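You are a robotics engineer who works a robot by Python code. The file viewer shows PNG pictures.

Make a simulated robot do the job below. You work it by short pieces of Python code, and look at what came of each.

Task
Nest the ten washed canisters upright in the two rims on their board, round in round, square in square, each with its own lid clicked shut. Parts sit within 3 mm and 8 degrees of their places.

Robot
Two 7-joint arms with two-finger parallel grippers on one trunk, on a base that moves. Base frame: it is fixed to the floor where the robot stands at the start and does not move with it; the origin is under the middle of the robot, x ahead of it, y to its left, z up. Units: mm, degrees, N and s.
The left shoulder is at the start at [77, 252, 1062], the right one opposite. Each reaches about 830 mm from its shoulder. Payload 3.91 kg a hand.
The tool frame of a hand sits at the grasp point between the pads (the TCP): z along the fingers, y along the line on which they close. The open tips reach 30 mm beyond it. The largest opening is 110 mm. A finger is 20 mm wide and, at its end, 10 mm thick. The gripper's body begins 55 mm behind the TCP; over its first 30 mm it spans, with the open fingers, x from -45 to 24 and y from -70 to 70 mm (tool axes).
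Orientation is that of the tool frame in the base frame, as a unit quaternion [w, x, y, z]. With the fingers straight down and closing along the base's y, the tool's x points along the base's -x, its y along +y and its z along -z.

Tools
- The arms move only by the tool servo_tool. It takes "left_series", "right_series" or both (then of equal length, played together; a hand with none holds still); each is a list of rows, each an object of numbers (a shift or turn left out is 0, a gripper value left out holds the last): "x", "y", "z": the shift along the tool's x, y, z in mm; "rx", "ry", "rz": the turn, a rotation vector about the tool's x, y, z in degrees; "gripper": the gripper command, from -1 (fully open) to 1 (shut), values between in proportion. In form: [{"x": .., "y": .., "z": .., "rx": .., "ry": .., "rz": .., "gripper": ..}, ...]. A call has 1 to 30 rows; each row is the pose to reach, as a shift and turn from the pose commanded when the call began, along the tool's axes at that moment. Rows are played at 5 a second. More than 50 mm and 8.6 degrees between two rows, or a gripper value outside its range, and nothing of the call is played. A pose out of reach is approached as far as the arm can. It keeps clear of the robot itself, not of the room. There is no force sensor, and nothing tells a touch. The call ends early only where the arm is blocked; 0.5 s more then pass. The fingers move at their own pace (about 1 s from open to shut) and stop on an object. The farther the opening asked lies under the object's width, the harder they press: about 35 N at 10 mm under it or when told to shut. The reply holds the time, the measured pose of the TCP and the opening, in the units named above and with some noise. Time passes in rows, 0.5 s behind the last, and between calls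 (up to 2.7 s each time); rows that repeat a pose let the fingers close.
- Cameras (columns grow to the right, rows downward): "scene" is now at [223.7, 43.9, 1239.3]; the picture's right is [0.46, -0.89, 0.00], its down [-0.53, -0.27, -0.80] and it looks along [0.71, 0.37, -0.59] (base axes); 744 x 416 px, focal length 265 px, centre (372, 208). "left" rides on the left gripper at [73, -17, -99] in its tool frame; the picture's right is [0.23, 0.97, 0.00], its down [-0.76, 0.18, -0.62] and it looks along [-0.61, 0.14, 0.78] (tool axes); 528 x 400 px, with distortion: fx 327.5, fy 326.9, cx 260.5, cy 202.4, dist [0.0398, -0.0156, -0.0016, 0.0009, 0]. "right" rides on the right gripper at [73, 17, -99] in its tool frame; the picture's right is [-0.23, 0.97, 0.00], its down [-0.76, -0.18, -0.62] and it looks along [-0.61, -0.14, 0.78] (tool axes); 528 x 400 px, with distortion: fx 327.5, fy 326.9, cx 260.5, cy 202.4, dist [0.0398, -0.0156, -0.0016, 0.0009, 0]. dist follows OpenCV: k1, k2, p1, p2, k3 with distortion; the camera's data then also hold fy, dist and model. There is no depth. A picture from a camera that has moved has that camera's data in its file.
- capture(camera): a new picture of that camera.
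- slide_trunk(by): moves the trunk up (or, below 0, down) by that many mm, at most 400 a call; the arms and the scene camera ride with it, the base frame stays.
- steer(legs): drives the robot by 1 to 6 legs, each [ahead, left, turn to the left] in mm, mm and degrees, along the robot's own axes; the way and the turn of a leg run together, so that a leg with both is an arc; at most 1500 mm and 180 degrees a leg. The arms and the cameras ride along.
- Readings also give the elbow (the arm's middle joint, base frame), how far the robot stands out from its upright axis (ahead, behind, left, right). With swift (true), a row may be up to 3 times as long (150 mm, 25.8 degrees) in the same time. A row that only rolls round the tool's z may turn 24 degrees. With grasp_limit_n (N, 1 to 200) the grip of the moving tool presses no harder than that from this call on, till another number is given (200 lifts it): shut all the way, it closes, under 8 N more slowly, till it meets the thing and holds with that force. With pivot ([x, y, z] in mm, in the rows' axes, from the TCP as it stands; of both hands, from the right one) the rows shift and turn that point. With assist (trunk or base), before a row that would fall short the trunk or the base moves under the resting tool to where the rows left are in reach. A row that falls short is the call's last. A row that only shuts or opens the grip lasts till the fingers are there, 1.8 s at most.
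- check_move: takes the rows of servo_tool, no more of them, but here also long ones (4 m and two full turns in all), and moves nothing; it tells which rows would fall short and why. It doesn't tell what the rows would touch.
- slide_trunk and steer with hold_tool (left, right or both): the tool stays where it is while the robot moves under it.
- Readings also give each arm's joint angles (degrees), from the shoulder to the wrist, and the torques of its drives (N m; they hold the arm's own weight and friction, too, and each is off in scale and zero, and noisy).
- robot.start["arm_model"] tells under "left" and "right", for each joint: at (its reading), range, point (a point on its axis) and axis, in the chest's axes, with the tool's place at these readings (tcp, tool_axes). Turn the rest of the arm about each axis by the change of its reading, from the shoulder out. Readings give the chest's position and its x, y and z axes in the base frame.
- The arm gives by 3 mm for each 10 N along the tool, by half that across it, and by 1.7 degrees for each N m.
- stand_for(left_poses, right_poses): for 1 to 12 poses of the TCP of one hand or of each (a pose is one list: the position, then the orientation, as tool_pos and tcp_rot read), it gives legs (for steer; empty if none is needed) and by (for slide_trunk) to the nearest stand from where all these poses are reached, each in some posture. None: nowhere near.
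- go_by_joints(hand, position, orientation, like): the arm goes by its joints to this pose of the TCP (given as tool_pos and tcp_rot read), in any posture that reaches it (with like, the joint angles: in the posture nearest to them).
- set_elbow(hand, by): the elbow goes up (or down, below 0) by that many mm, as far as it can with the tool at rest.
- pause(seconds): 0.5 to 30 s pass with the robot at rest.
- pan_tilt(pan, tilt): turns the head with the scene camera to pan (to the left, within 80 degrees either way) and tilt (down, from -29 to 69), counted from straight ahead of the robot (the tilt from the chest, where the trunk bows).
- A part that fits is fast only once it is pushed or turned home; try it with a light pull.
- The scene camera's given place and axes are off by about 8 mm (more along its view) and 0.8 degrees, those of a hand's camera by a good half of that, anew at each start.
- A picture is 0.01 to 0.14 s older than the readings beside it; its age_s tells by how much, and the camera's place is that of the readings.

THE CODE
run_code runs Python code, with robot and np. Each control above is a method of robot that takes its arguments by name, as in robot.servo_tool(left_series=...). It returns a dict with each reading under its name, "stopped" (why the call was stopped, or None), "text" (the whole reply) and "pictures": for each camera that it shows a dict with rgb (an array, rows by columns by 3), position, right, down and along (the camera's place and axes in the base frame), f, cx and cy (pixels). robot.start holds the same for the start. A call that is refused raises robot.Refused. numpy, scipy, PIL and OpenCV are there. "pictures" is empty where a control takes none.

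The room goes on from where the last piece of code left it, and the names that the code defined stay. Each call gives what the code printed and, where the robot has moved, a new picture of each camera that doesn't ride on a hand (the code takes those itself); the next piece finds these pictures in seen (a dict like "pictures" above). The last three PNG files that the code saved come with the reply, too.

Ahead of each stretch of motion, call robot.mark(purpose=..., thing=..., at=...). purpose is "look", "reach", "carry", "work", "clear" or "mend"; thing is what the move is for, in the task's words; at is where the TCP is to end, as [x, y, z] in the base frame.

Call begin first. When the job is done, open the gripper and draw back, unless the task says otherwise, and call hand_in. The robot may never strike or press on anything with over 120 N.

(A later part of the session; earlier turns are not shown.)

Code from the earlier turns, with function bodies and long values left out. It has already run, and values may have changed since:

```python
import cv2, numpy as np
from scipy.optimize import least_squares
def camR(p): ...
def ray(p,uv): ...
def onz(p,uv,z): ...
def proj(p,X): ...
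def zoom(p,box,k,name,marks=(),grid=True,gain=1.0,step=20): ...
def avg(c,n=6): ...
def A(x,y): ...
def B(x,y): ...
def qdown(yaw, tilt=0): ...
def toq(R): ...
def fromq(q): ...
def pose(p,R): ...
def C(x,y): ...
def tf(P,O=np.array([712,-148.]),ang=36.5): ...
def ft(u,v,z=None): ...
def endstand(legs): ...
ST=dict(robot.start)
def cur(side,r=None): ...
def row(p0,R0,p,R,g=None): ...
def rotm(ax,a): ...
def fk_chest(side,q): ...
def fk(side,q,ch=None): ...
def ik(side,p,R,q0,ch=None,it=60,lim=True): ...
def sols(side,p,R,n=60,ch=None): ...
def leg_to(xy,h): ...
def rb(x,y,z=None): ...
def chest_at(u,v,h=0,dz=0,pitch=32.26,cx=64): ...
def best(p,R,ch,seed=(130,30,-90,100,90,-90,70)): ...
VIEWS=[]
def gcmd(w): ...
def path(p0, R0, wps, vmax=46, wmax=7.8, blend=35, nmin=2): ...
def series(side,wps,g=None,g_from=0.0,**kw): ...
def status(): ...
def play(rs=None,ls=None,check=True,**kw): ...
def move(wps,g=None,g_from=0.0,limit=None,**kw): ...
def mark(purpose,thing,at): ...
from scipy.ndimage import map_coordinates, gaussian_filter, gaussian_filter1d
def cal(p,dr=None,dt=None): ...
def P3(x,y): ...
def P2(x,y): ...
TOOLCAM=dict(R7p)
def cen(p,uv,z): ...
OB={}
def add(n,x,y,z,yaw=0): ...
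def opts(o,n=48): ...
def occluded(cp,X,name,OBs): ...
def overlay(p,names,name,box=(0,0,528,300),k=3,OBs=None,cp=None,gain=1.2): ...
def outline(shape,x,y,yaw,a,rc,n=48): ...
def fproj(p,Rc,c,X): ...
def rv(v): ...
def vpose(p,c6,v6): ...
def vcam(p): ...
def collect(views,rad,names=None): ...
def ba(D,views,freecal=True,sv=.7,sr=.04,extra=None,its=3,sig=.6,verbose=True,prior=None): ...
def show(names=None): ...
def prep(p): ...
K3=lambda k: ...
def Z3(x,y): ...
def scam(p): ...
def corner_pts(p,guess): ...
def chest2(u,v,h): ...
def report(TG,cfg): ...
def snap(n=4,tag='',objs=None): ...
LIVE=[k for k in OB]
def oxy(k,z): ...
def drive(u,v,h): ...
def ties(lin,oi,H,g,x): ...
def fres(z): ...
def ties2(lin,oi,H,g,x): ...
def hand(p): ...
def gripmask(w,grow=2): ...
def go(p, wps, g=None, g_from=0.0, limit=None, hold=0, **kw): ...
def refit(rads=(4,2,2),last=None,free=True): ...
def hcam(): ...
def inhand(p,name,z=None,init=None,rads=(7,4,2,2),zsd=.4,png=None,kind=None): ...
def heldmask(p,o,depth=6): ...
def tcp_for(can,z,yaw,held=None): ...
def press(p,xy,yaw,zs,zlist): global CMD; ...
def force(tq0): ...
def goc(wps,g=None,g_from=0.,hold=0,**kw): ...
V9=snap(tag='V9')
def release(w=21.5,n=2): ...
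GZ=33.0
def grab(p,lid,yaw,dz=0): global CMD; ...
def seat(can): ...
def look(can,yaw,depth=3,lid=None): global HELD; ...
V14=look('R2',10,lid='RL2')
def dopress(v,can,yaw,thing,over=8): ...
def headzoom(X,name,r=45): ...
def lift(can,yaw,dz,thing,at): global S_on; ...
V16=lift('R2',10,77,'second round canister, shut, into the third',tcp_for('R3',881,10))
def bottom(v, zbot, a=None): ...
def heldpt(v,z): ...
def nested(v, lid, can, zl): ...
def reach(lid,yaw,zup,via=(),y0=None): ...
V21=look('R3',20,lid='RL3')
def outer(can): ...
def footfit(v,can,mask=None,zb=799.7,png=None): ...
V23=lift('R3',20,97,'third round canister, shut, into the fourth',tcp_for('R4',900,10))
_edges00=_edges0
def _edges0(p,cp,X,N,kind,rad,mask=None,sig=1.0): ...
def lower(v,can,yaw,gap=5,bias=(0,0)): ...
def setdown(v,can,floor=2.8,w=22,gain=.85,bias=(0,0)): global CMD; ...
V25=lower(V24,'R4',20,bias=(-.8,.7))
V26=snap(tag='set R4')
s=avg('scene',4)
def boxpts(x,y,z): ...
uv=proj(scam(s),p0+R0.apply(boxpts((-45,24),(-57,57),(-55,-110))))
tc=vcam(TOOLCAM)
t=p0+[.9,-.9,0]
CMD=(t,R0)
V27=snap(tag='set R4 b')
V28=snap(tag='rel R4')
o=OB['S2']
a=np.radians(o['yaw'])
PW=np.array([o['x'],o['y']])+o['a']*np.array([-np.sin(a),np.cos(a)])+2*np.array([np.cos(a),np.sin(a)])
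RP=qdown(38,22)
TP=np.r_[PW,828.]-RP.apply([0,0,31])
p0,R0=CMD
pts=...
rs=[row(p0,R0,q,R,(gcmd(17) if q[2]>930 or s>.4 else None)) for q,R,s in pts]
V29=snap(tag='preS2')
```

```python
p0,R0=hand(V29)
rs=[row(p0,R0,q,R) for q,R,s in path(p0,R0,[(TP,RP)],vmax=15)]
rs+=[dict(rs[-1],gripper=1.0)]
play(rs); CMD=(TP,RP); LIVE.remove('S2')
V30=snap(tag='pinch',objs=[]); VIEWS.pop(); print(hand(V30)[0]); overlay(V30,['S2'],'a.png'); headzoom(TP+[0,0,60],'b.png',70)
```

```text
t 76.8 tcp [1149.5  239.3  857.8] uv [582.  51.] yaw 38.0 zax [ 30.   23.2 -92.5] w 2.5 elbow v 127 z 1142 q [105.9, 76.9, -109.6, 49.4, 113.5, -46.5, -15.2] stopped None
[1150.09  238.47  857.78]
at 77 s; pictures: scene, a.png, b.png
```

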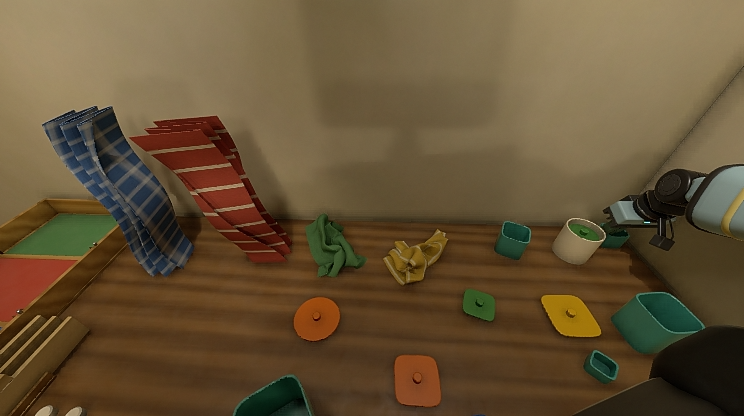

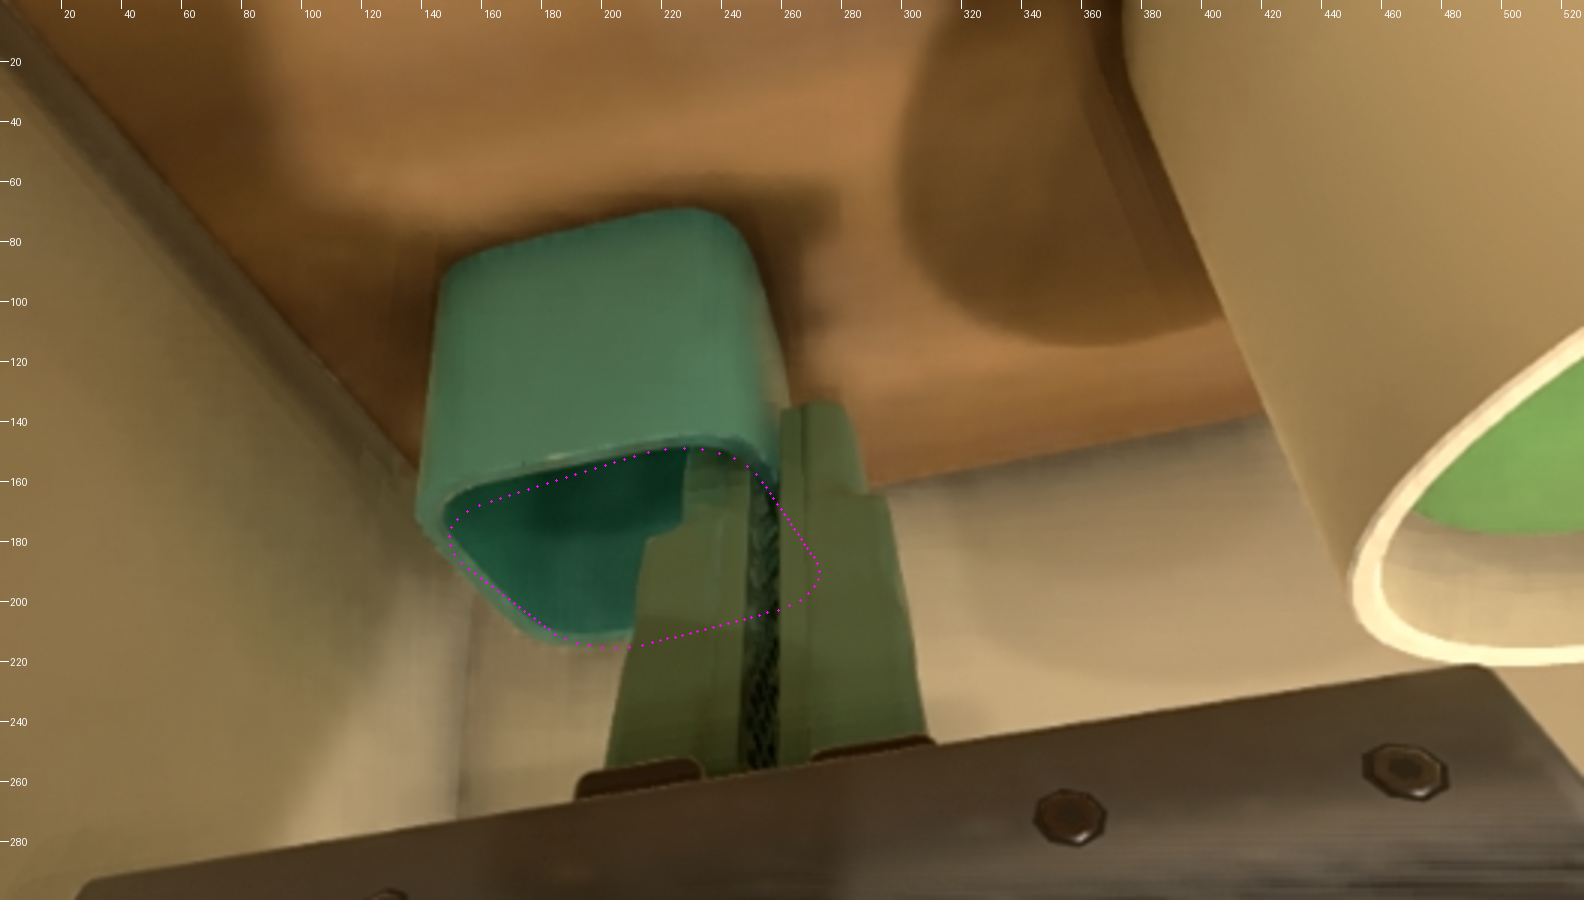

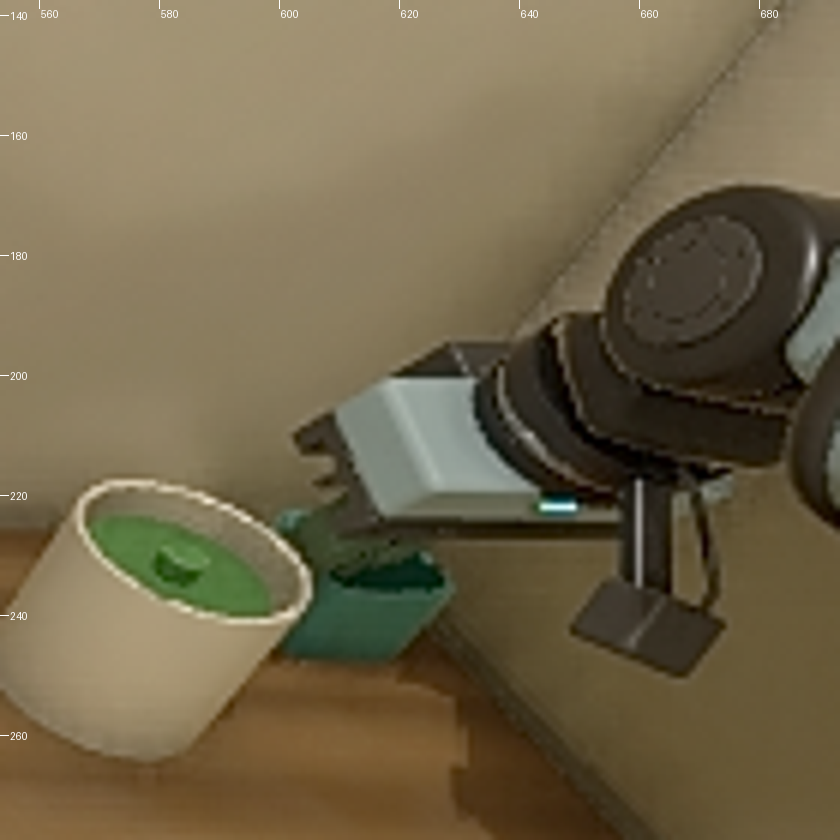

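```python
TS=ft(268,385,857.8)
mark('carry','second square canister, out of the corner to where its lid can be put on',TS)
goc([(TP+[0,0,110]+np.r_[ft(0,4)-ft(0,0),0],RP),(ft(560,300,965),qdown(32,22)),(ft(462,520,935),qdown(25,22))],vmax=44,blend=25)
V31=snap(tag='carryS2',objs=[]); VIEWS.pop(); overlay(V31,LIVE,'a.png')
```

```text
t 80.4 tcp [773.9 544.6 933.7] uv [462. 520.] yaw 25.1 zax [ 34.1  16.5 -92.6] w 2.5 elbow v 238 z 1182 q [121.9, 52.3, -108.8, 115.6, 66.1, -78.9, 99.0] stopped None
at 80 s; pictures: scene, a.png
```

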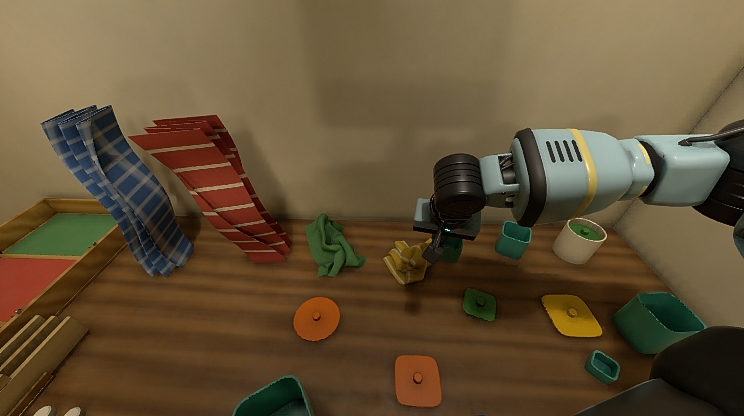

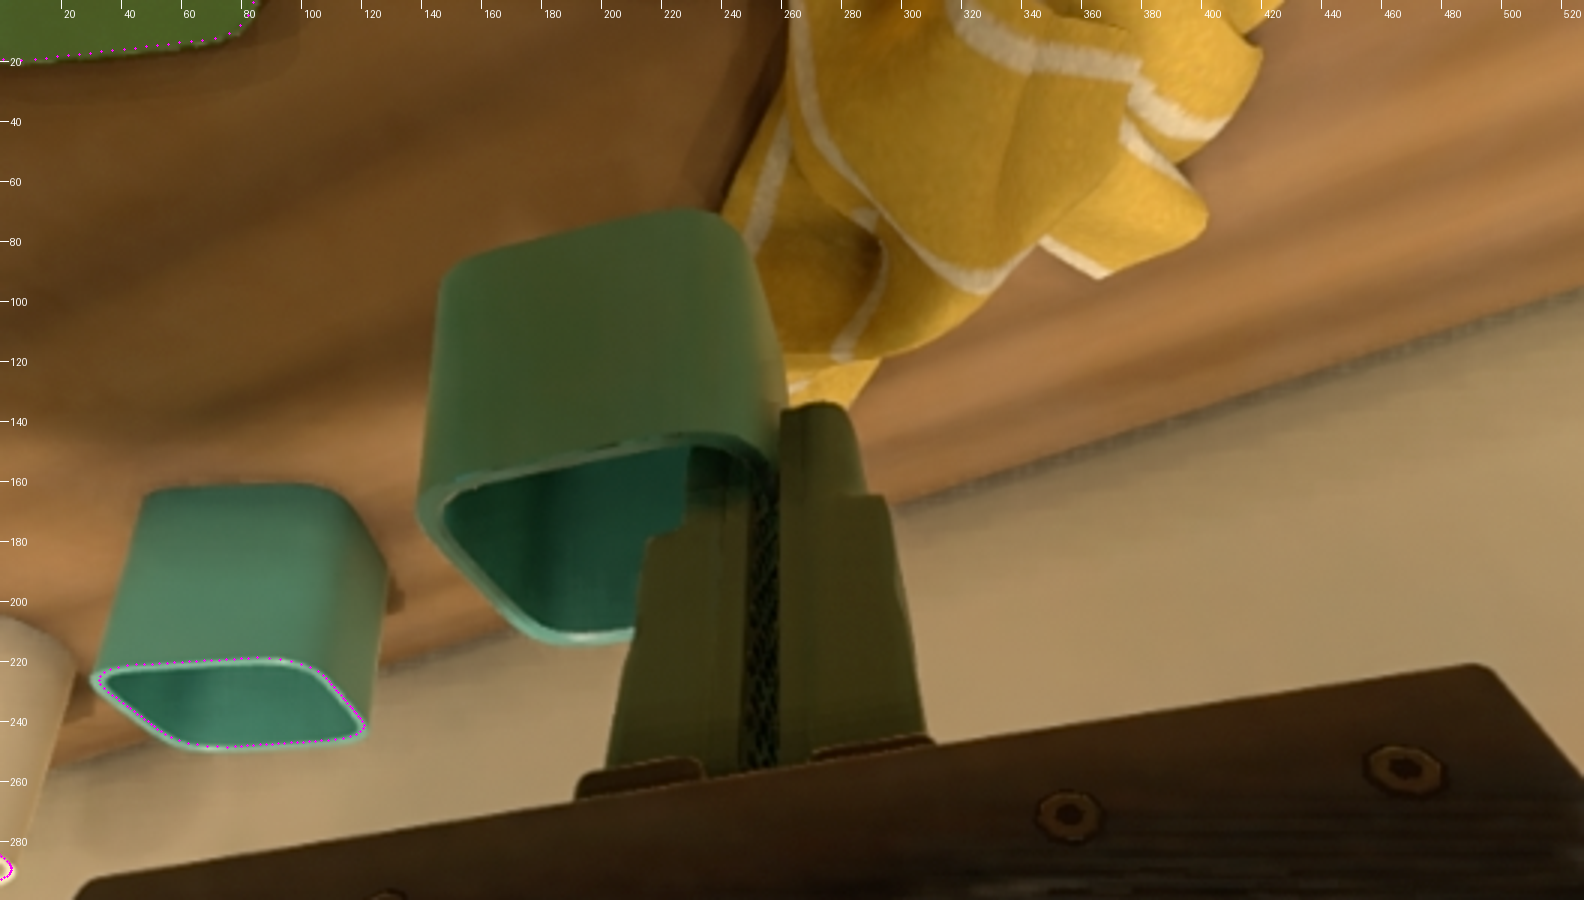

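```python
drive(-248,660,0)
RP2=qdown(5,22); p1=cur('right')[0]; TS=np.r_[p1[:2],857.3] if np.linalg.norm(tf(p1)-[268,385])<14 else TS; print(tf(TS))
p0,R0=cur('right')
rs=[row(p0,R0,q,R) for q,R,s in path(p0,R0,[(TS+[0,0,30],RP2),(TS+[0,0,5],RP2)],vmax=22)]+[row(p0,R0,TS,RP2)]
play(rs); CMD=(TS,RP2)
V32=snap(tag='downS2'); print(hand(V32)[0]); VIEWS.pop(); overlay(V32,LIVE,'a.png'); headzoom(TS-[0,0,20],'b.png',60)
```

```text
base [-248.33  656.97] 0.3999999999999986
t 82.2 tcp [697.3 314.4 934.2] uv [263. 380.] yaw 5.2 zax [ 37.4   2.9 -92.7] w 2.5 elbow v 166 z 1186 q [121.9, 52.0, -108.8, 115.2, 66.6, -79.4, 99.1] stopped None
[263.23 380.45]
t 83.9 tcp [696.2 313.8 858. ] uv [262. 381.] yaw 5.0 zax [ 37.4   3.4 -92.7] w 2.4 elbow v 175 z 1147 q [113.3, 49.7, -111.9, 111.3, 57.8, -72.6, 102.8] stopped None
[696.48 313.75 857.69]
at 84 s; pictures: scene, a.png, b.png
```

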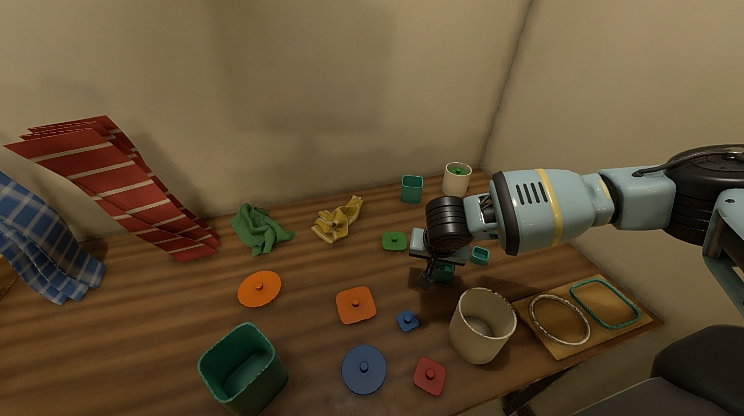

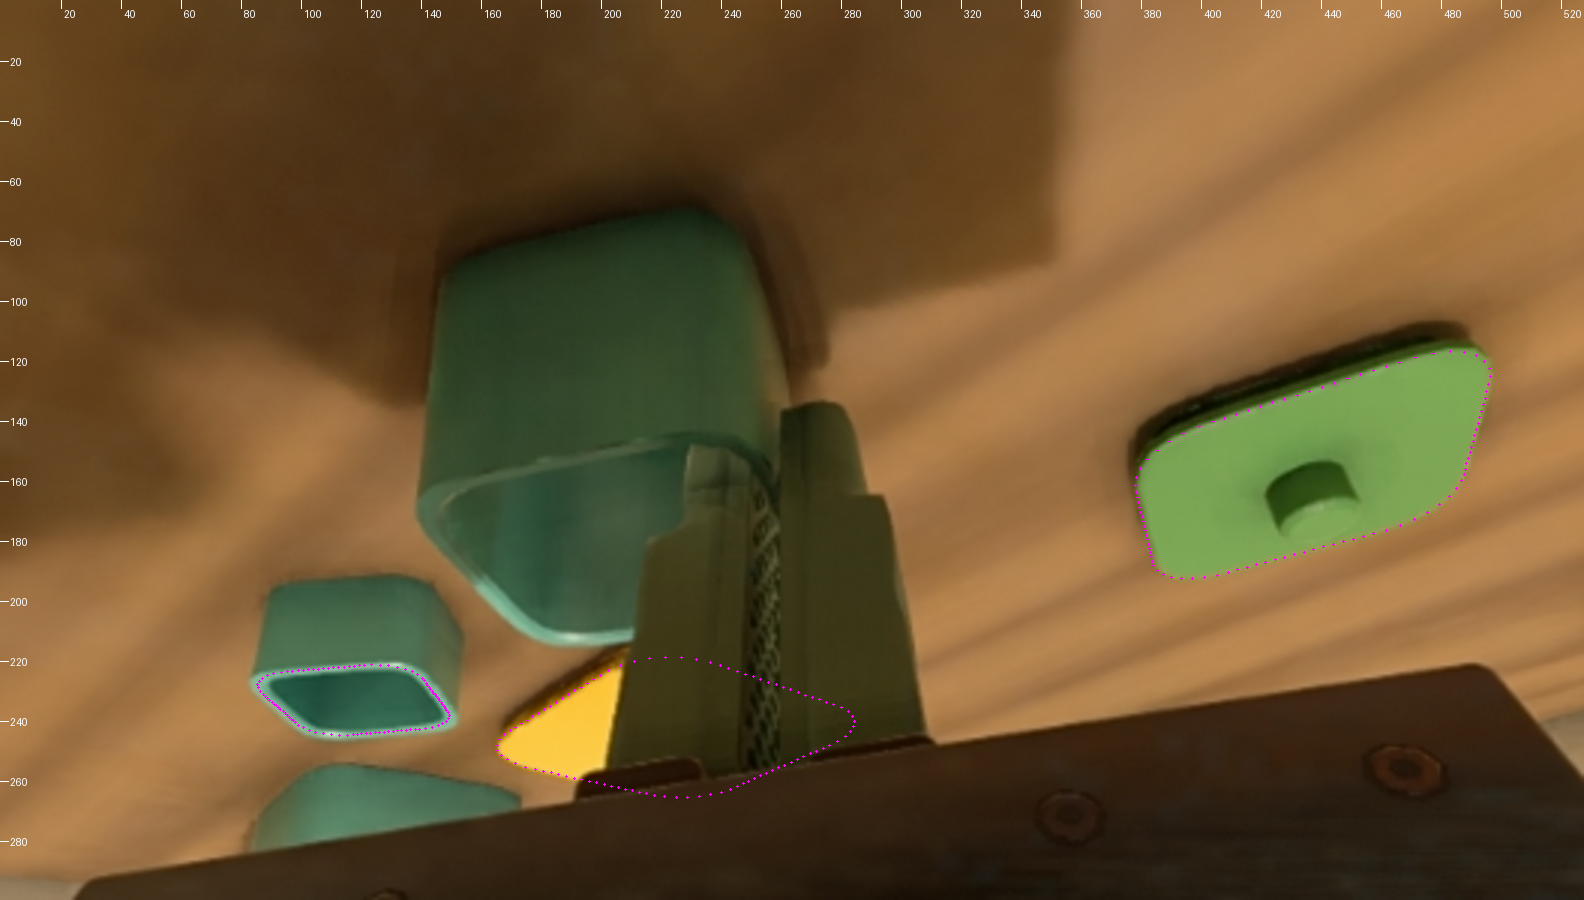

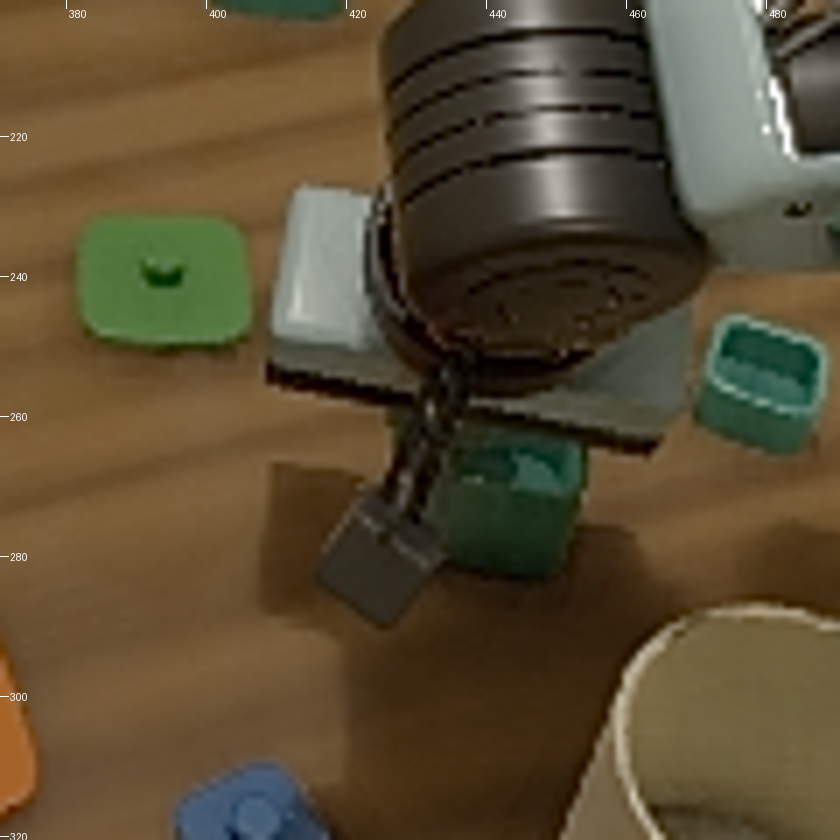

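```python
mark('clear','second square canister',TS+[0,0,45])
release(17,1)
c=hand(V32)[0]+RP2.apply([0,0,31]); a=np.radians(5.5)
OB['S2@']=dict(OB['S2'],x=c[0]+24.4*np.sin(a),y=c[1]-24.4*np.cos(a),yaw=5.5,rc=11.9); LIVE.append('S2@')
V33=snap(tag='relS2'); refit((6,4,2,2)); show(['S2@']); overlay(V33,LIVE,'b.png')
mark('reach','lid of the smallest square canister',oxy('SL1',840))
def reach(lid,yaw,zup,via=(),zin=905):
    p0,R0=CMD
    wps=[(np.r_[p0[:2],zup],R0)]+list(via)+[(oxy(lid,zin),qdown(yaw)),(oxy(lid,807+GZ+22),qdown(yaw))]
    pts=path(p0,R0,wps,blend=20)
    rs=[row(p0,R0,q,R,(gcmd(30) if np.linalg.norm(q[:2]-p0[:2])>45 else None)) for q,R,s in pts]
    play(rs); v=snap(tag='reach'+lid); refit(); print(hand(v)[0],oxy(lid,807+GZ)); show([lid]); overlay(v,LIVE,'a.png'); return v
V34=reach('SL1',42,912,zin=900)
```

```text
t 84.5 tcp [697.3 313.7 856. ] uv [263. 380.] yaw 5.0 zax [ 37.4   3.4 -92.7] w 17.3 elbow v 175 z 1147 q [113.2, 49.7, -112.0, 111.3, 57.7, -72.5, 102.9] stopped None
view relS2 [-0.12  0.36  0.13  0.01  0.    0.01] {'SL3': (48, 0.24), 'S1': (48, 0.13), 'S2@': (33, 0.34)} cam [  78.38   18.43 -106.18] [-0.15  0.16 -0.14]
S2@    [706.88 290.23 842.89   5.62  24.42  12.96] uv [257. 355.] [8.12 2.07 5.46 0.77 1.6  1.08]
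t 87.0 tcp [564.5 337.8 864.9] uv [170. 478.] yaw 42.1 zax [   0.4    0.6 -100. ] w 30.3 elbow v 201 z 1153 q [115.3, 43.4, -110.6, 118.7, 80.3, -72.0, 71.6] stopped None
view reachSL1 [-0.22  0.04 -0.82 -0.01  0.02 -0.  ] {'SL1': (40, 0.44), 'SL4': (25, 0.26), 'RL4': (14, 0.3)} cam [  78.38   18.44 -106.16] [-0.15  0.16 -0.14]
[563.42 338.04 864.39] [563.21 339.07 840.  ]
SL1    [563.21 339.07 807.33  44.31  19.65   9.98] uv [170. 480.] [0.28 0.25 0.47 0.65 0.08 0.48]
at 87 s; pictures: scene, b.png, a.png
```

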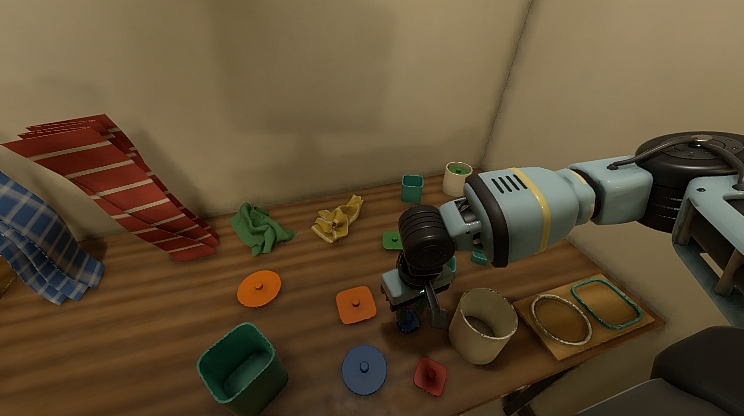

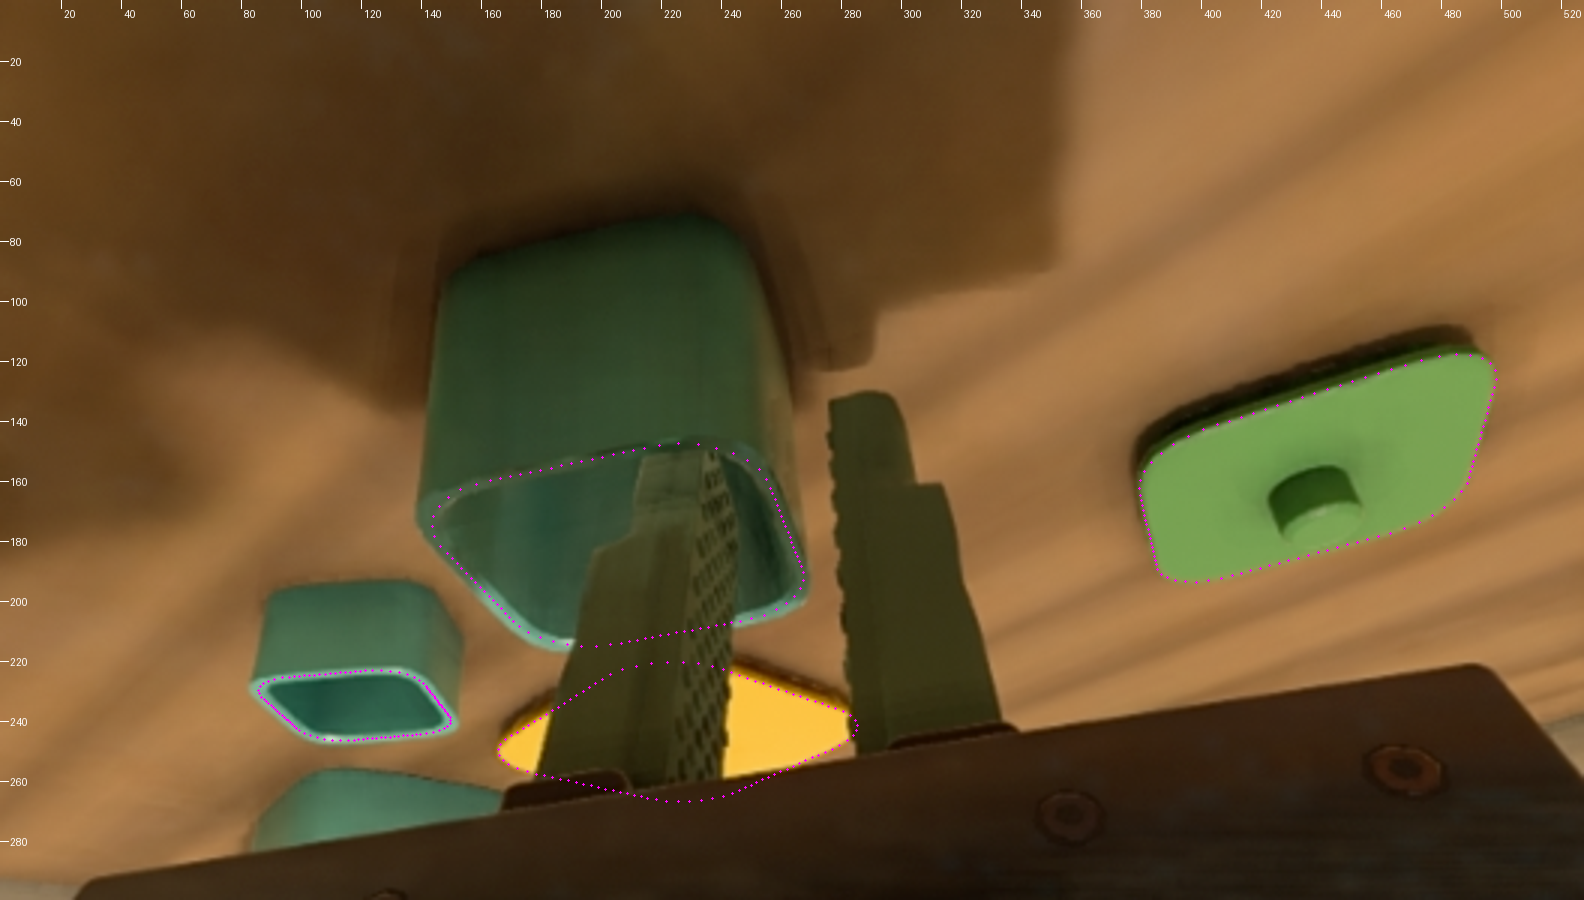

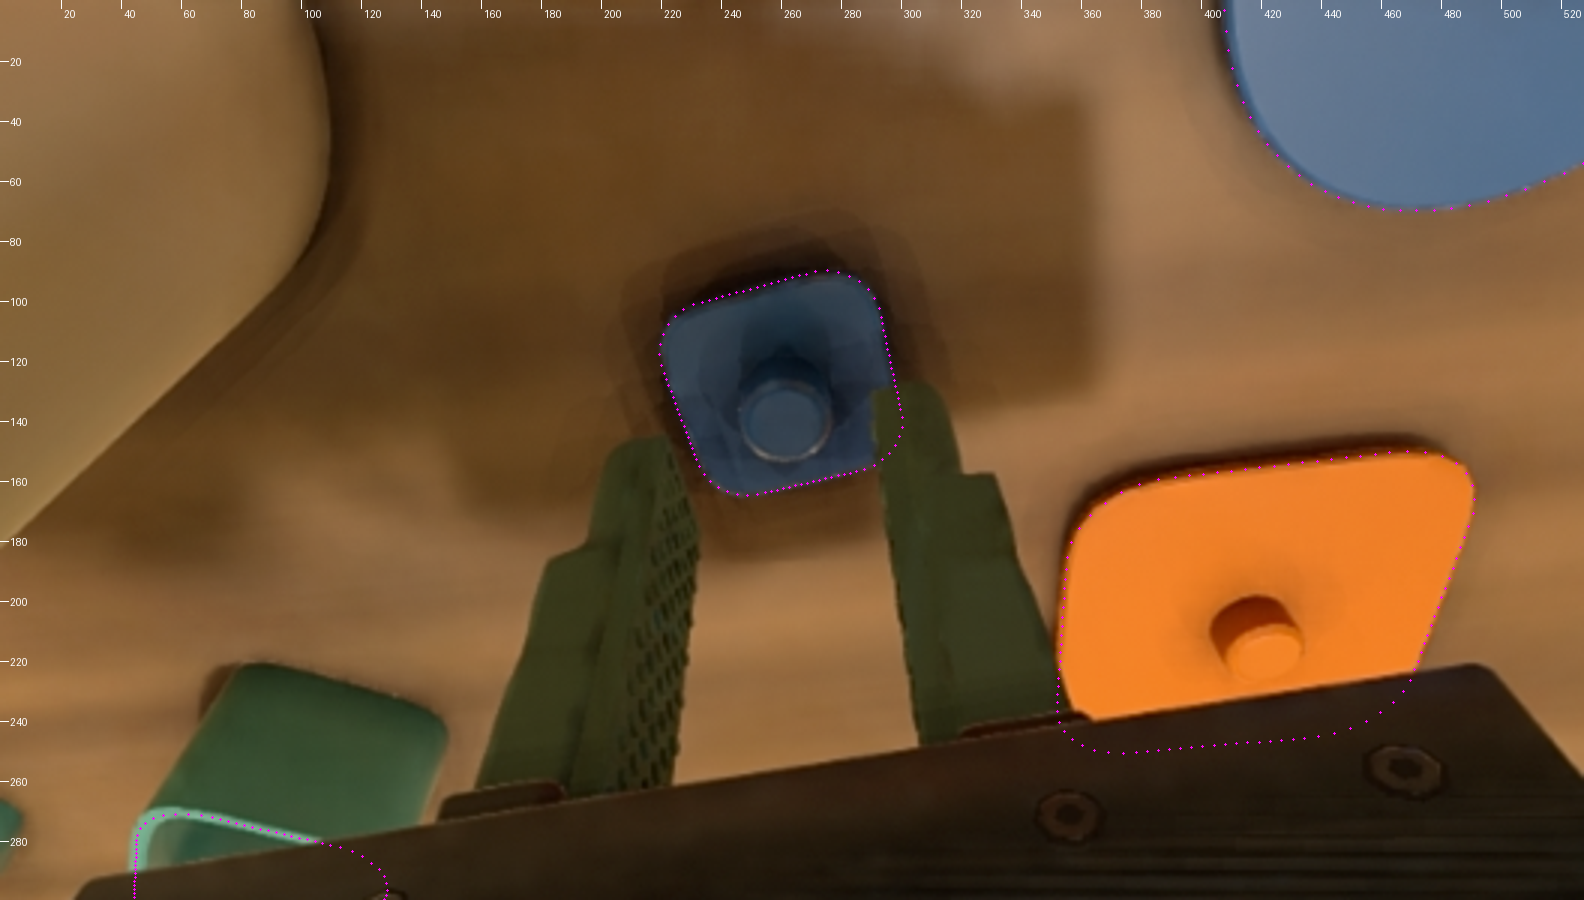

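```python
_ties2=ties2
def ties2(lin,oi,H,g,x):
    _ties2(lin,oi,H,g,x)
    if 'S2@' in oi:
        lin([oi['S2@']+2],[1],842.4,.2); lin([oi['S2@']+4],[1],24.42,.05); lin([oi['S2@']+5],[1],12.,.3)
def hyaw(v):
    x=hand(v)[1].apply([-1,0,0]); return np.degrees(np.arctan2(x[1],x[0]))
def near(a,b): return b+(a-b+45)%90-45
G=grab(V34,'SL1',42); OB['SL1']['a']=19.45
HELD=inhand(G,'SL1',z=807-hand(G)[0][2],init=dict(yaw=OB['SL1']['yaw']-hyaw(G)),png='b.png'); print('expected yaw',OB['SL1']['yaw']-hyaw(G))
assert 13<ST['right_width']<16.5
Y=near(OB['S1']['yaw']-HELD['yaw'],0); print(Y)
mark('carry','lid of the smallest square canister',tcp_for('S1',seat('S1'),Y))
goc([(np.r_[CMD[0][:2],915],qdown(42)),(tcp_for('S1',912,Y),qdown(Y)),(tcp_for('S1',seat('S1')+20,Y),qdown(Y))],vmax=44,blend=25)
V35=look('S1',Y,lid='SL1'); footfit(V35,'S1'); print(hyaw(V35))
```

```text
t 88.5 tcp [561.3 339.5 838.1] uv [169. 482.] yaw 41.8 zax [   0.    0. -100.] w 14.5 elbow v 209 z 1136 q [112.1, 42.2, -111.4, 116.6, 77.7, -70.4, 71.8] stopped None
hand [561.48 338.47 838.75]
in hand SL1 [ -1.33   0.69 -29.79   2.4 ] n 46 mad 0.36
expected yaw 2.414964833500143
-8.481945078229472
t 91.3 tcp [785.1 202.1 872.9] uv [267. 238.] yaw -8.4 zax [  -0.4   -0.4 -100. ] w 14.5 elbow v 126 z 1158 q [115.9, 62.2, -108.8, 89.8, 91.0, -72.7, 72.6] stopped None
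in hand SL1 [ -1.48   0.73 -29.79   0.66] n 45 mad 0.12
held before -1.3316002435171839 0.6853387581730932 2.4033154524371247
view overS1 [-0.15  0.37  0.46  0.01 -0.01  0.01] {'SL5': (28, 0.16), 'S1': (14, 0.12)} cam [  78.41   18.43 -106.06] [-0.15  0.17 -0.14]
hand [785.27 201.92 872.41] want [784.67 204.82] seat 854.0914158454381
S1     [783.46 205.69 822.1   -6.09  18.02   9.26] uv [268. 242.] [0.22 0.21 0.32 0.33 0.04 0.24]
foot S1 [783.5  205.8   -6.26] rim fit [783.46 205.69  -6.09] 27 0.09
-8.568835889084873
at 91 s; pictures: scene, b.png, a.png
```

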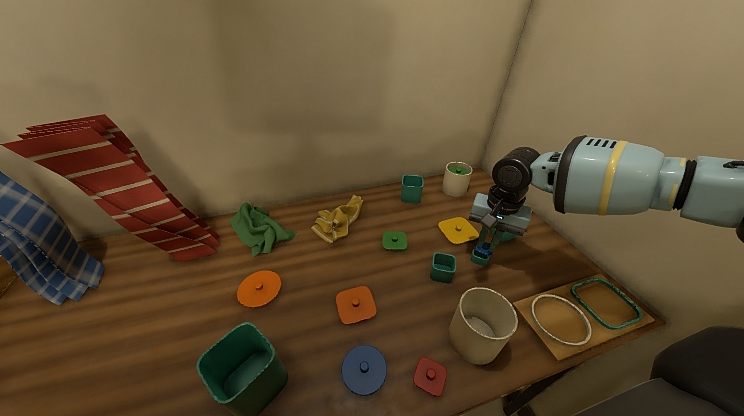

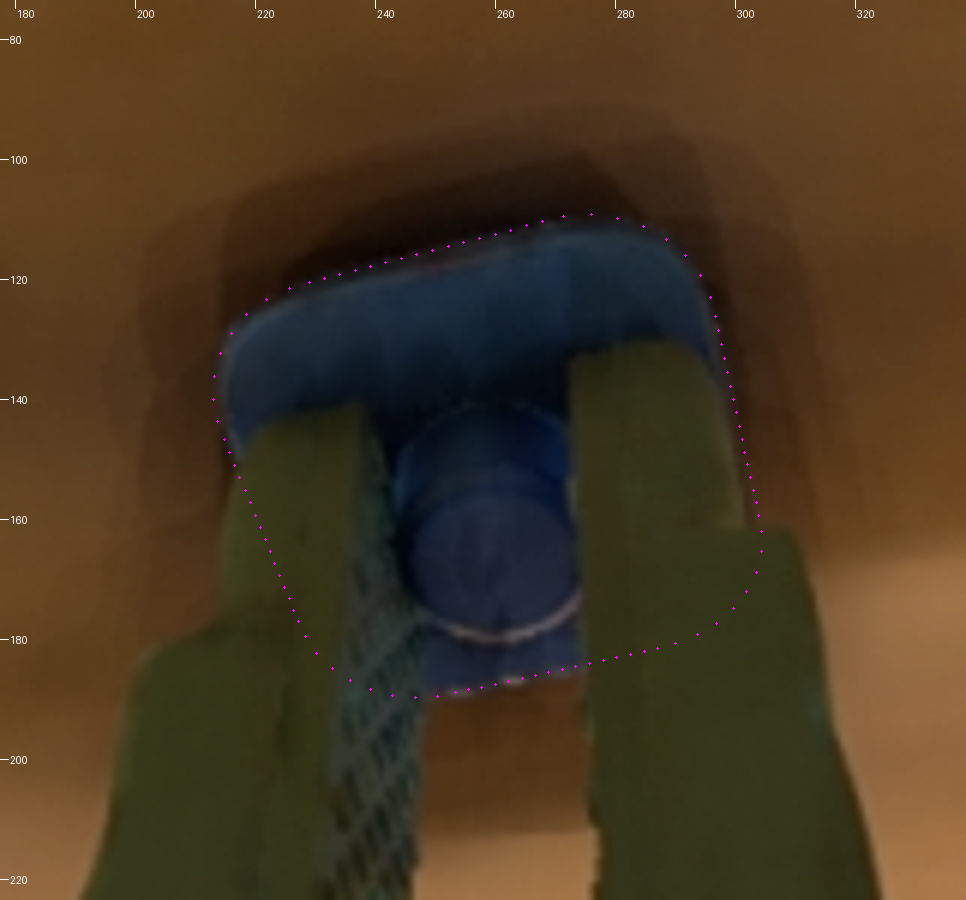

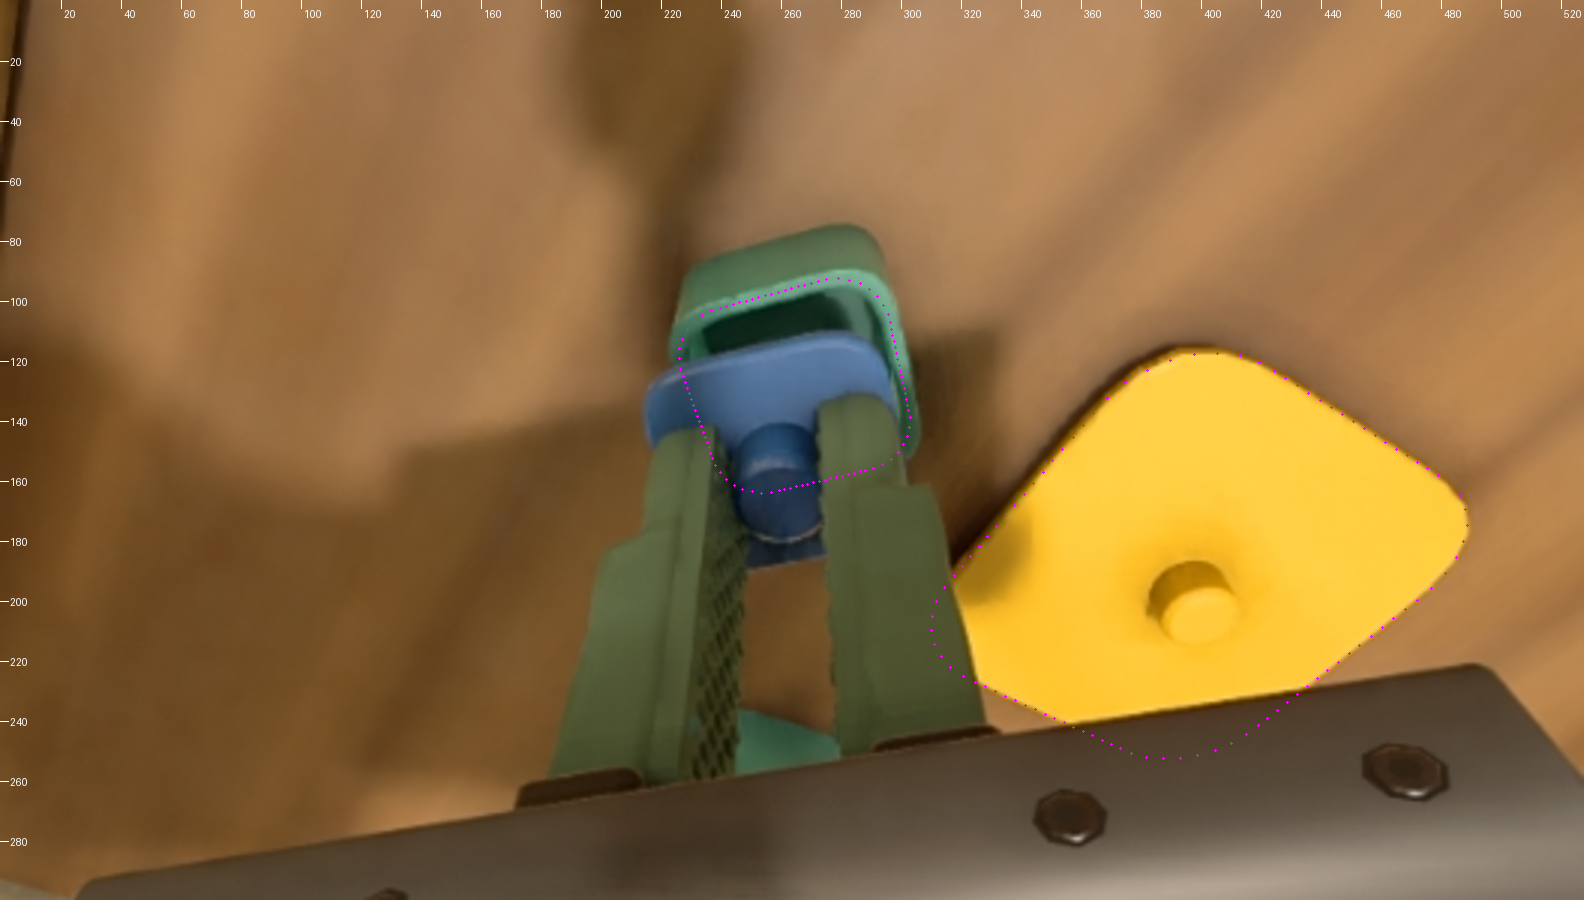

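```python
def knobrow(v):
    g=v['rgb'].astype(float).mean(2)[168:188,257:263].mean(1); d=-np.gradient(gaussian_filter1d(g,.6)); 
    return np.round(g).astype(int)
def knobx(v,z):
    # far top edge of the knob (bright line) gives the lid's place along the fingers' width
    g=v['rgb'].astype(float).mean(2)[170:186,257:263].mean(1); s=-gaussian_filter1d(g,.8,order=2); i=s[1:-1].argmax()+1
    r=170+i+.5*(s[i-1]-s[i+1])/(s[i-1]-2*s[i]+s[i+1])
    return r, onz(hcam(),(260,r),z+9.7)[0,0]-7.4
for nm,v,z in [('RL1',V9,-32.3),('RL2',V16,-33.7),('RL2',V14,-33.7),('RL3',V23,-32.7),('RL3',V21,-32.7),('SL1',V35,-32),('SL1',G,-32)]: print(nm,knobx(v,z),knobrow(v))
def inhand2(p,name,z,init,png=None,rads=(4,2,2)):
    o=dict(OB[name]); o.update(x=0,y=0,z=z); o.update(init); o['a']=outer(name[0]+name[2]); o['rc']=o['a']*.48
    cp=hcam(); Rc=camR(cp); mask=gripmask(max(p['width'],15))
    for rad in rads:
        X,N=opts(o,96); d=cp['position']-X; dz=np.where((N[:,:2]*d[:,:2]).sum(1)>0,-2.,-.3); X[:,2]+=dz
        e,n,ok=_edges00(p,cp,X,N,'lid',rad,mask)
        def f(v):
            P,_=outline(o['shape'],v[0],v[1],v[2],o['a'],o['rc'],96)
            return np.r_[((fproj(cp,Rc,cp['position'],np.c_[P,z+dz])-e)*n).sum(1)[ok],(v[2]-o['yaw'])*(.01 if o['shape']=='S' else 10)]
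        s=least_squares(f,[o['x'],o['y'],o['yaw']],loss='soft_l1',f_scale=.5); o.update(zip(['x','y','yaw'],s.x.tolist()))
    print('in hand',name,s.x,'n',ok.sum(),'mad %.2f'%np.median(abs(s.fun)))
    if png:
        X=opts(o,96)[0]; X[:,2]+=dz; uv=proj(cp,X); lo=np.maximum(uv.min(0)-30,0).astype(int); hi=np.minimum(uv.max(0)+30,[528,400]).astype(int)
        zoom(p,(lo[0],lo[1],hi[0],hi[1]),int(1000/(hi-lo).max()),png,marks=[uv],gain=1.3)
    return o
inhand2(V9,'RL1',-32.3,{});inhand2(V16,'RL2',-33.7,{});inhand2(V14,'RL2',-33.7,{});inhand2(V23,'RL3',-32.7,{'x':-1});inhand2(V21,'RL3',-32.7,{'x':-1})
h=inhand2(V35,'SL1',-32,{'yaw':1.5},png='a.png')
```

```text
RL1 (np.float64(178.20777404480646), np.float64(0.3593197666936785)) [68 68 68 68 69 69 70 70 69 66 78 68 51 49 49 47 46 46 44 45]
RL2 (np.float64(176.93265428699112), np.float64(0.5760777687028646)) [60 60 58 59 60 61 61 61 62 70 47 33 36 42 46 52 59 63 66 67]
RL2 (np.float64(176.98943566440929), np.float64(0.608085060981642)) [48 48 47 48 48 49 50 51 52 62 42 27 28 31 32 36 40 43 45 46]
RL3 (np.float64(175.92172056069774), np.float64(-0.6521524852796379)) [19 18 19 20 21 21 20 39 64 26 12 15 15 18 20 23 25 28 31 34]
RL3 (np.float64(175.7629820812556), np.float64(-0.7404795698071869)) [18 16 17 18 20 18 21 51 63 24 12 14 15 17 19 22 23 25 28 30]
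SL1 (np.float64(179.75388459861858), np.float64(1.026763007425549)) [37 38 38 37 37 36 36 35 34 33 31 43 48 22 17 19 21 22 22 31]
SL1 (np.float64(179.7992348449584), np.float64(1.0523292183832265)) [26 26 26 27 29 29 29 28 28 26 25 37 45 24 19 23 26 27 30 39]
in hand RL1 [0.07 0.17 6.81] n 44 mad 0.14
in hand RL2 [0.27 0.23 6.69] n 56 mad 0.22
in hand RL2 [0.13 0.21 6.68] n 54 mad 0.25
in hand RL3 [-1.34  0.13  5.42] n 62 mad 0.28
in hand RL3 [-1.56  0.09  5.42] n 60 mad 0.16
in hand SL1 [0.17 0.29 0.91] n 45 mad 0.17
at 91 s; pictures: a.png
```

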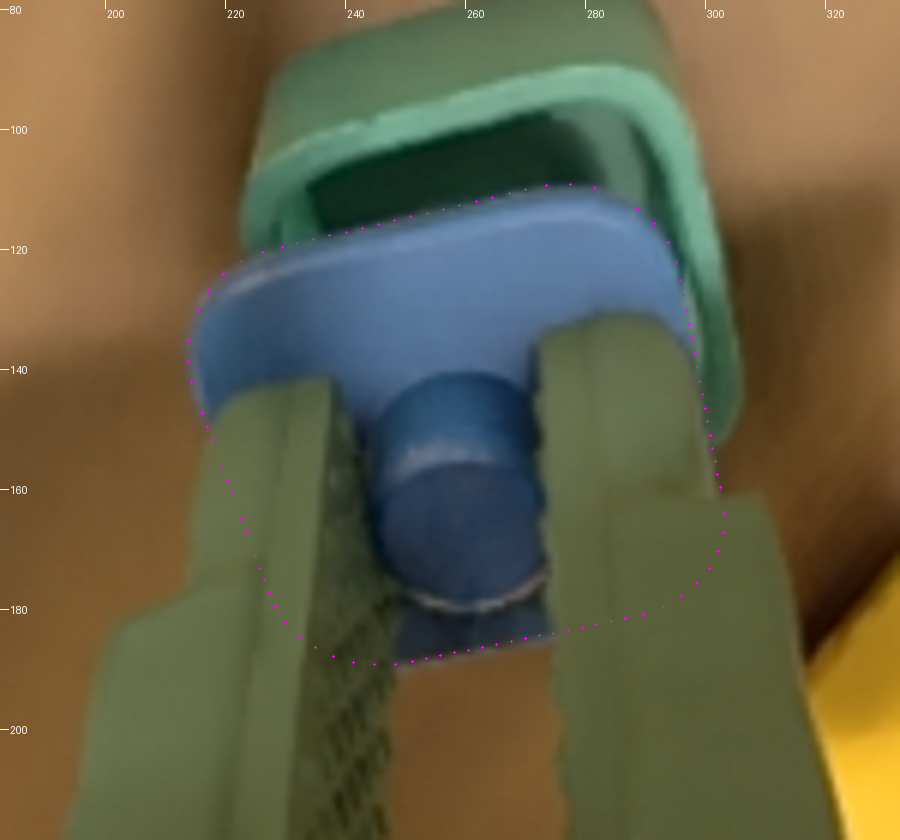

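```python
HELD=h; HELD['x']=.25
Y=-6.15-HELD['yaw']
go(V35,[(tcp_for('S1',seat('S1')+9,Y),qdown(Y))],vmax=12)
def look(can,yaw,depth=3,lid=None):
    v=snap(tag='over'+can); 
    if lid: 
        h=inhand2(v,lid,HELD['z'],dict(x=HELD['x'],y=HELD['y'],yaw=HELD['yaw'])); HELD.update(x=h['x'],y=h['y'],yaw=h['yaw'])
    heldmask(v,HELD,depth)
    refit(); print('hand',hand(v)[0],'yaw %.1f'%hyaw(v),'held at',heldpt(v,HELD['z']),'held yaw %.1f'%(hyaw(v)+HELD['yaw']),'seat',seat(can)); show([can])
    overlay(v,LIVE,'a.png'); return v
V36=look('S1',Y,lid='SL1'); footfit(V36,'S1')
```

```text
t 92.1 tcp [781.5 207.8 865.2] uv [268. 245.] yaw -7.0 zax [   0.2   -0.  -100. ] w 14.5 elbow v 130 z 1152 q [115.1, 61.6, -108.9, 90.1, 90.2, -71.6, 72.4] stopped None
in hand SL1 [-0.7   0.98  6.72] n 39 mad 0.37
view overS1 [ 0.27 -0.8  -0.19 -0.02 -0.   -0.02] {'SL5': (22, 0.31)} cam [  78.38   18.42 -106.05] [-0.15  0.17 -0.13]
hand [781.79 206.54 865.87] yaw -7.2 held at [781.25 207.57 833.87] held yaw -0.4 seat 856.32676918857
S1     [783.45 205.72 822.13  -6.09  18.02   9.26] uv [268. 242.] [0.22 0.21 0.32 0.33 0.04 0.24]
foot S1 [783.35 205.75  -6.2 ] rim fit [783.45 205.72  -6.09] 27 0.1
at 92 s; pictures: scene, a.png
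```

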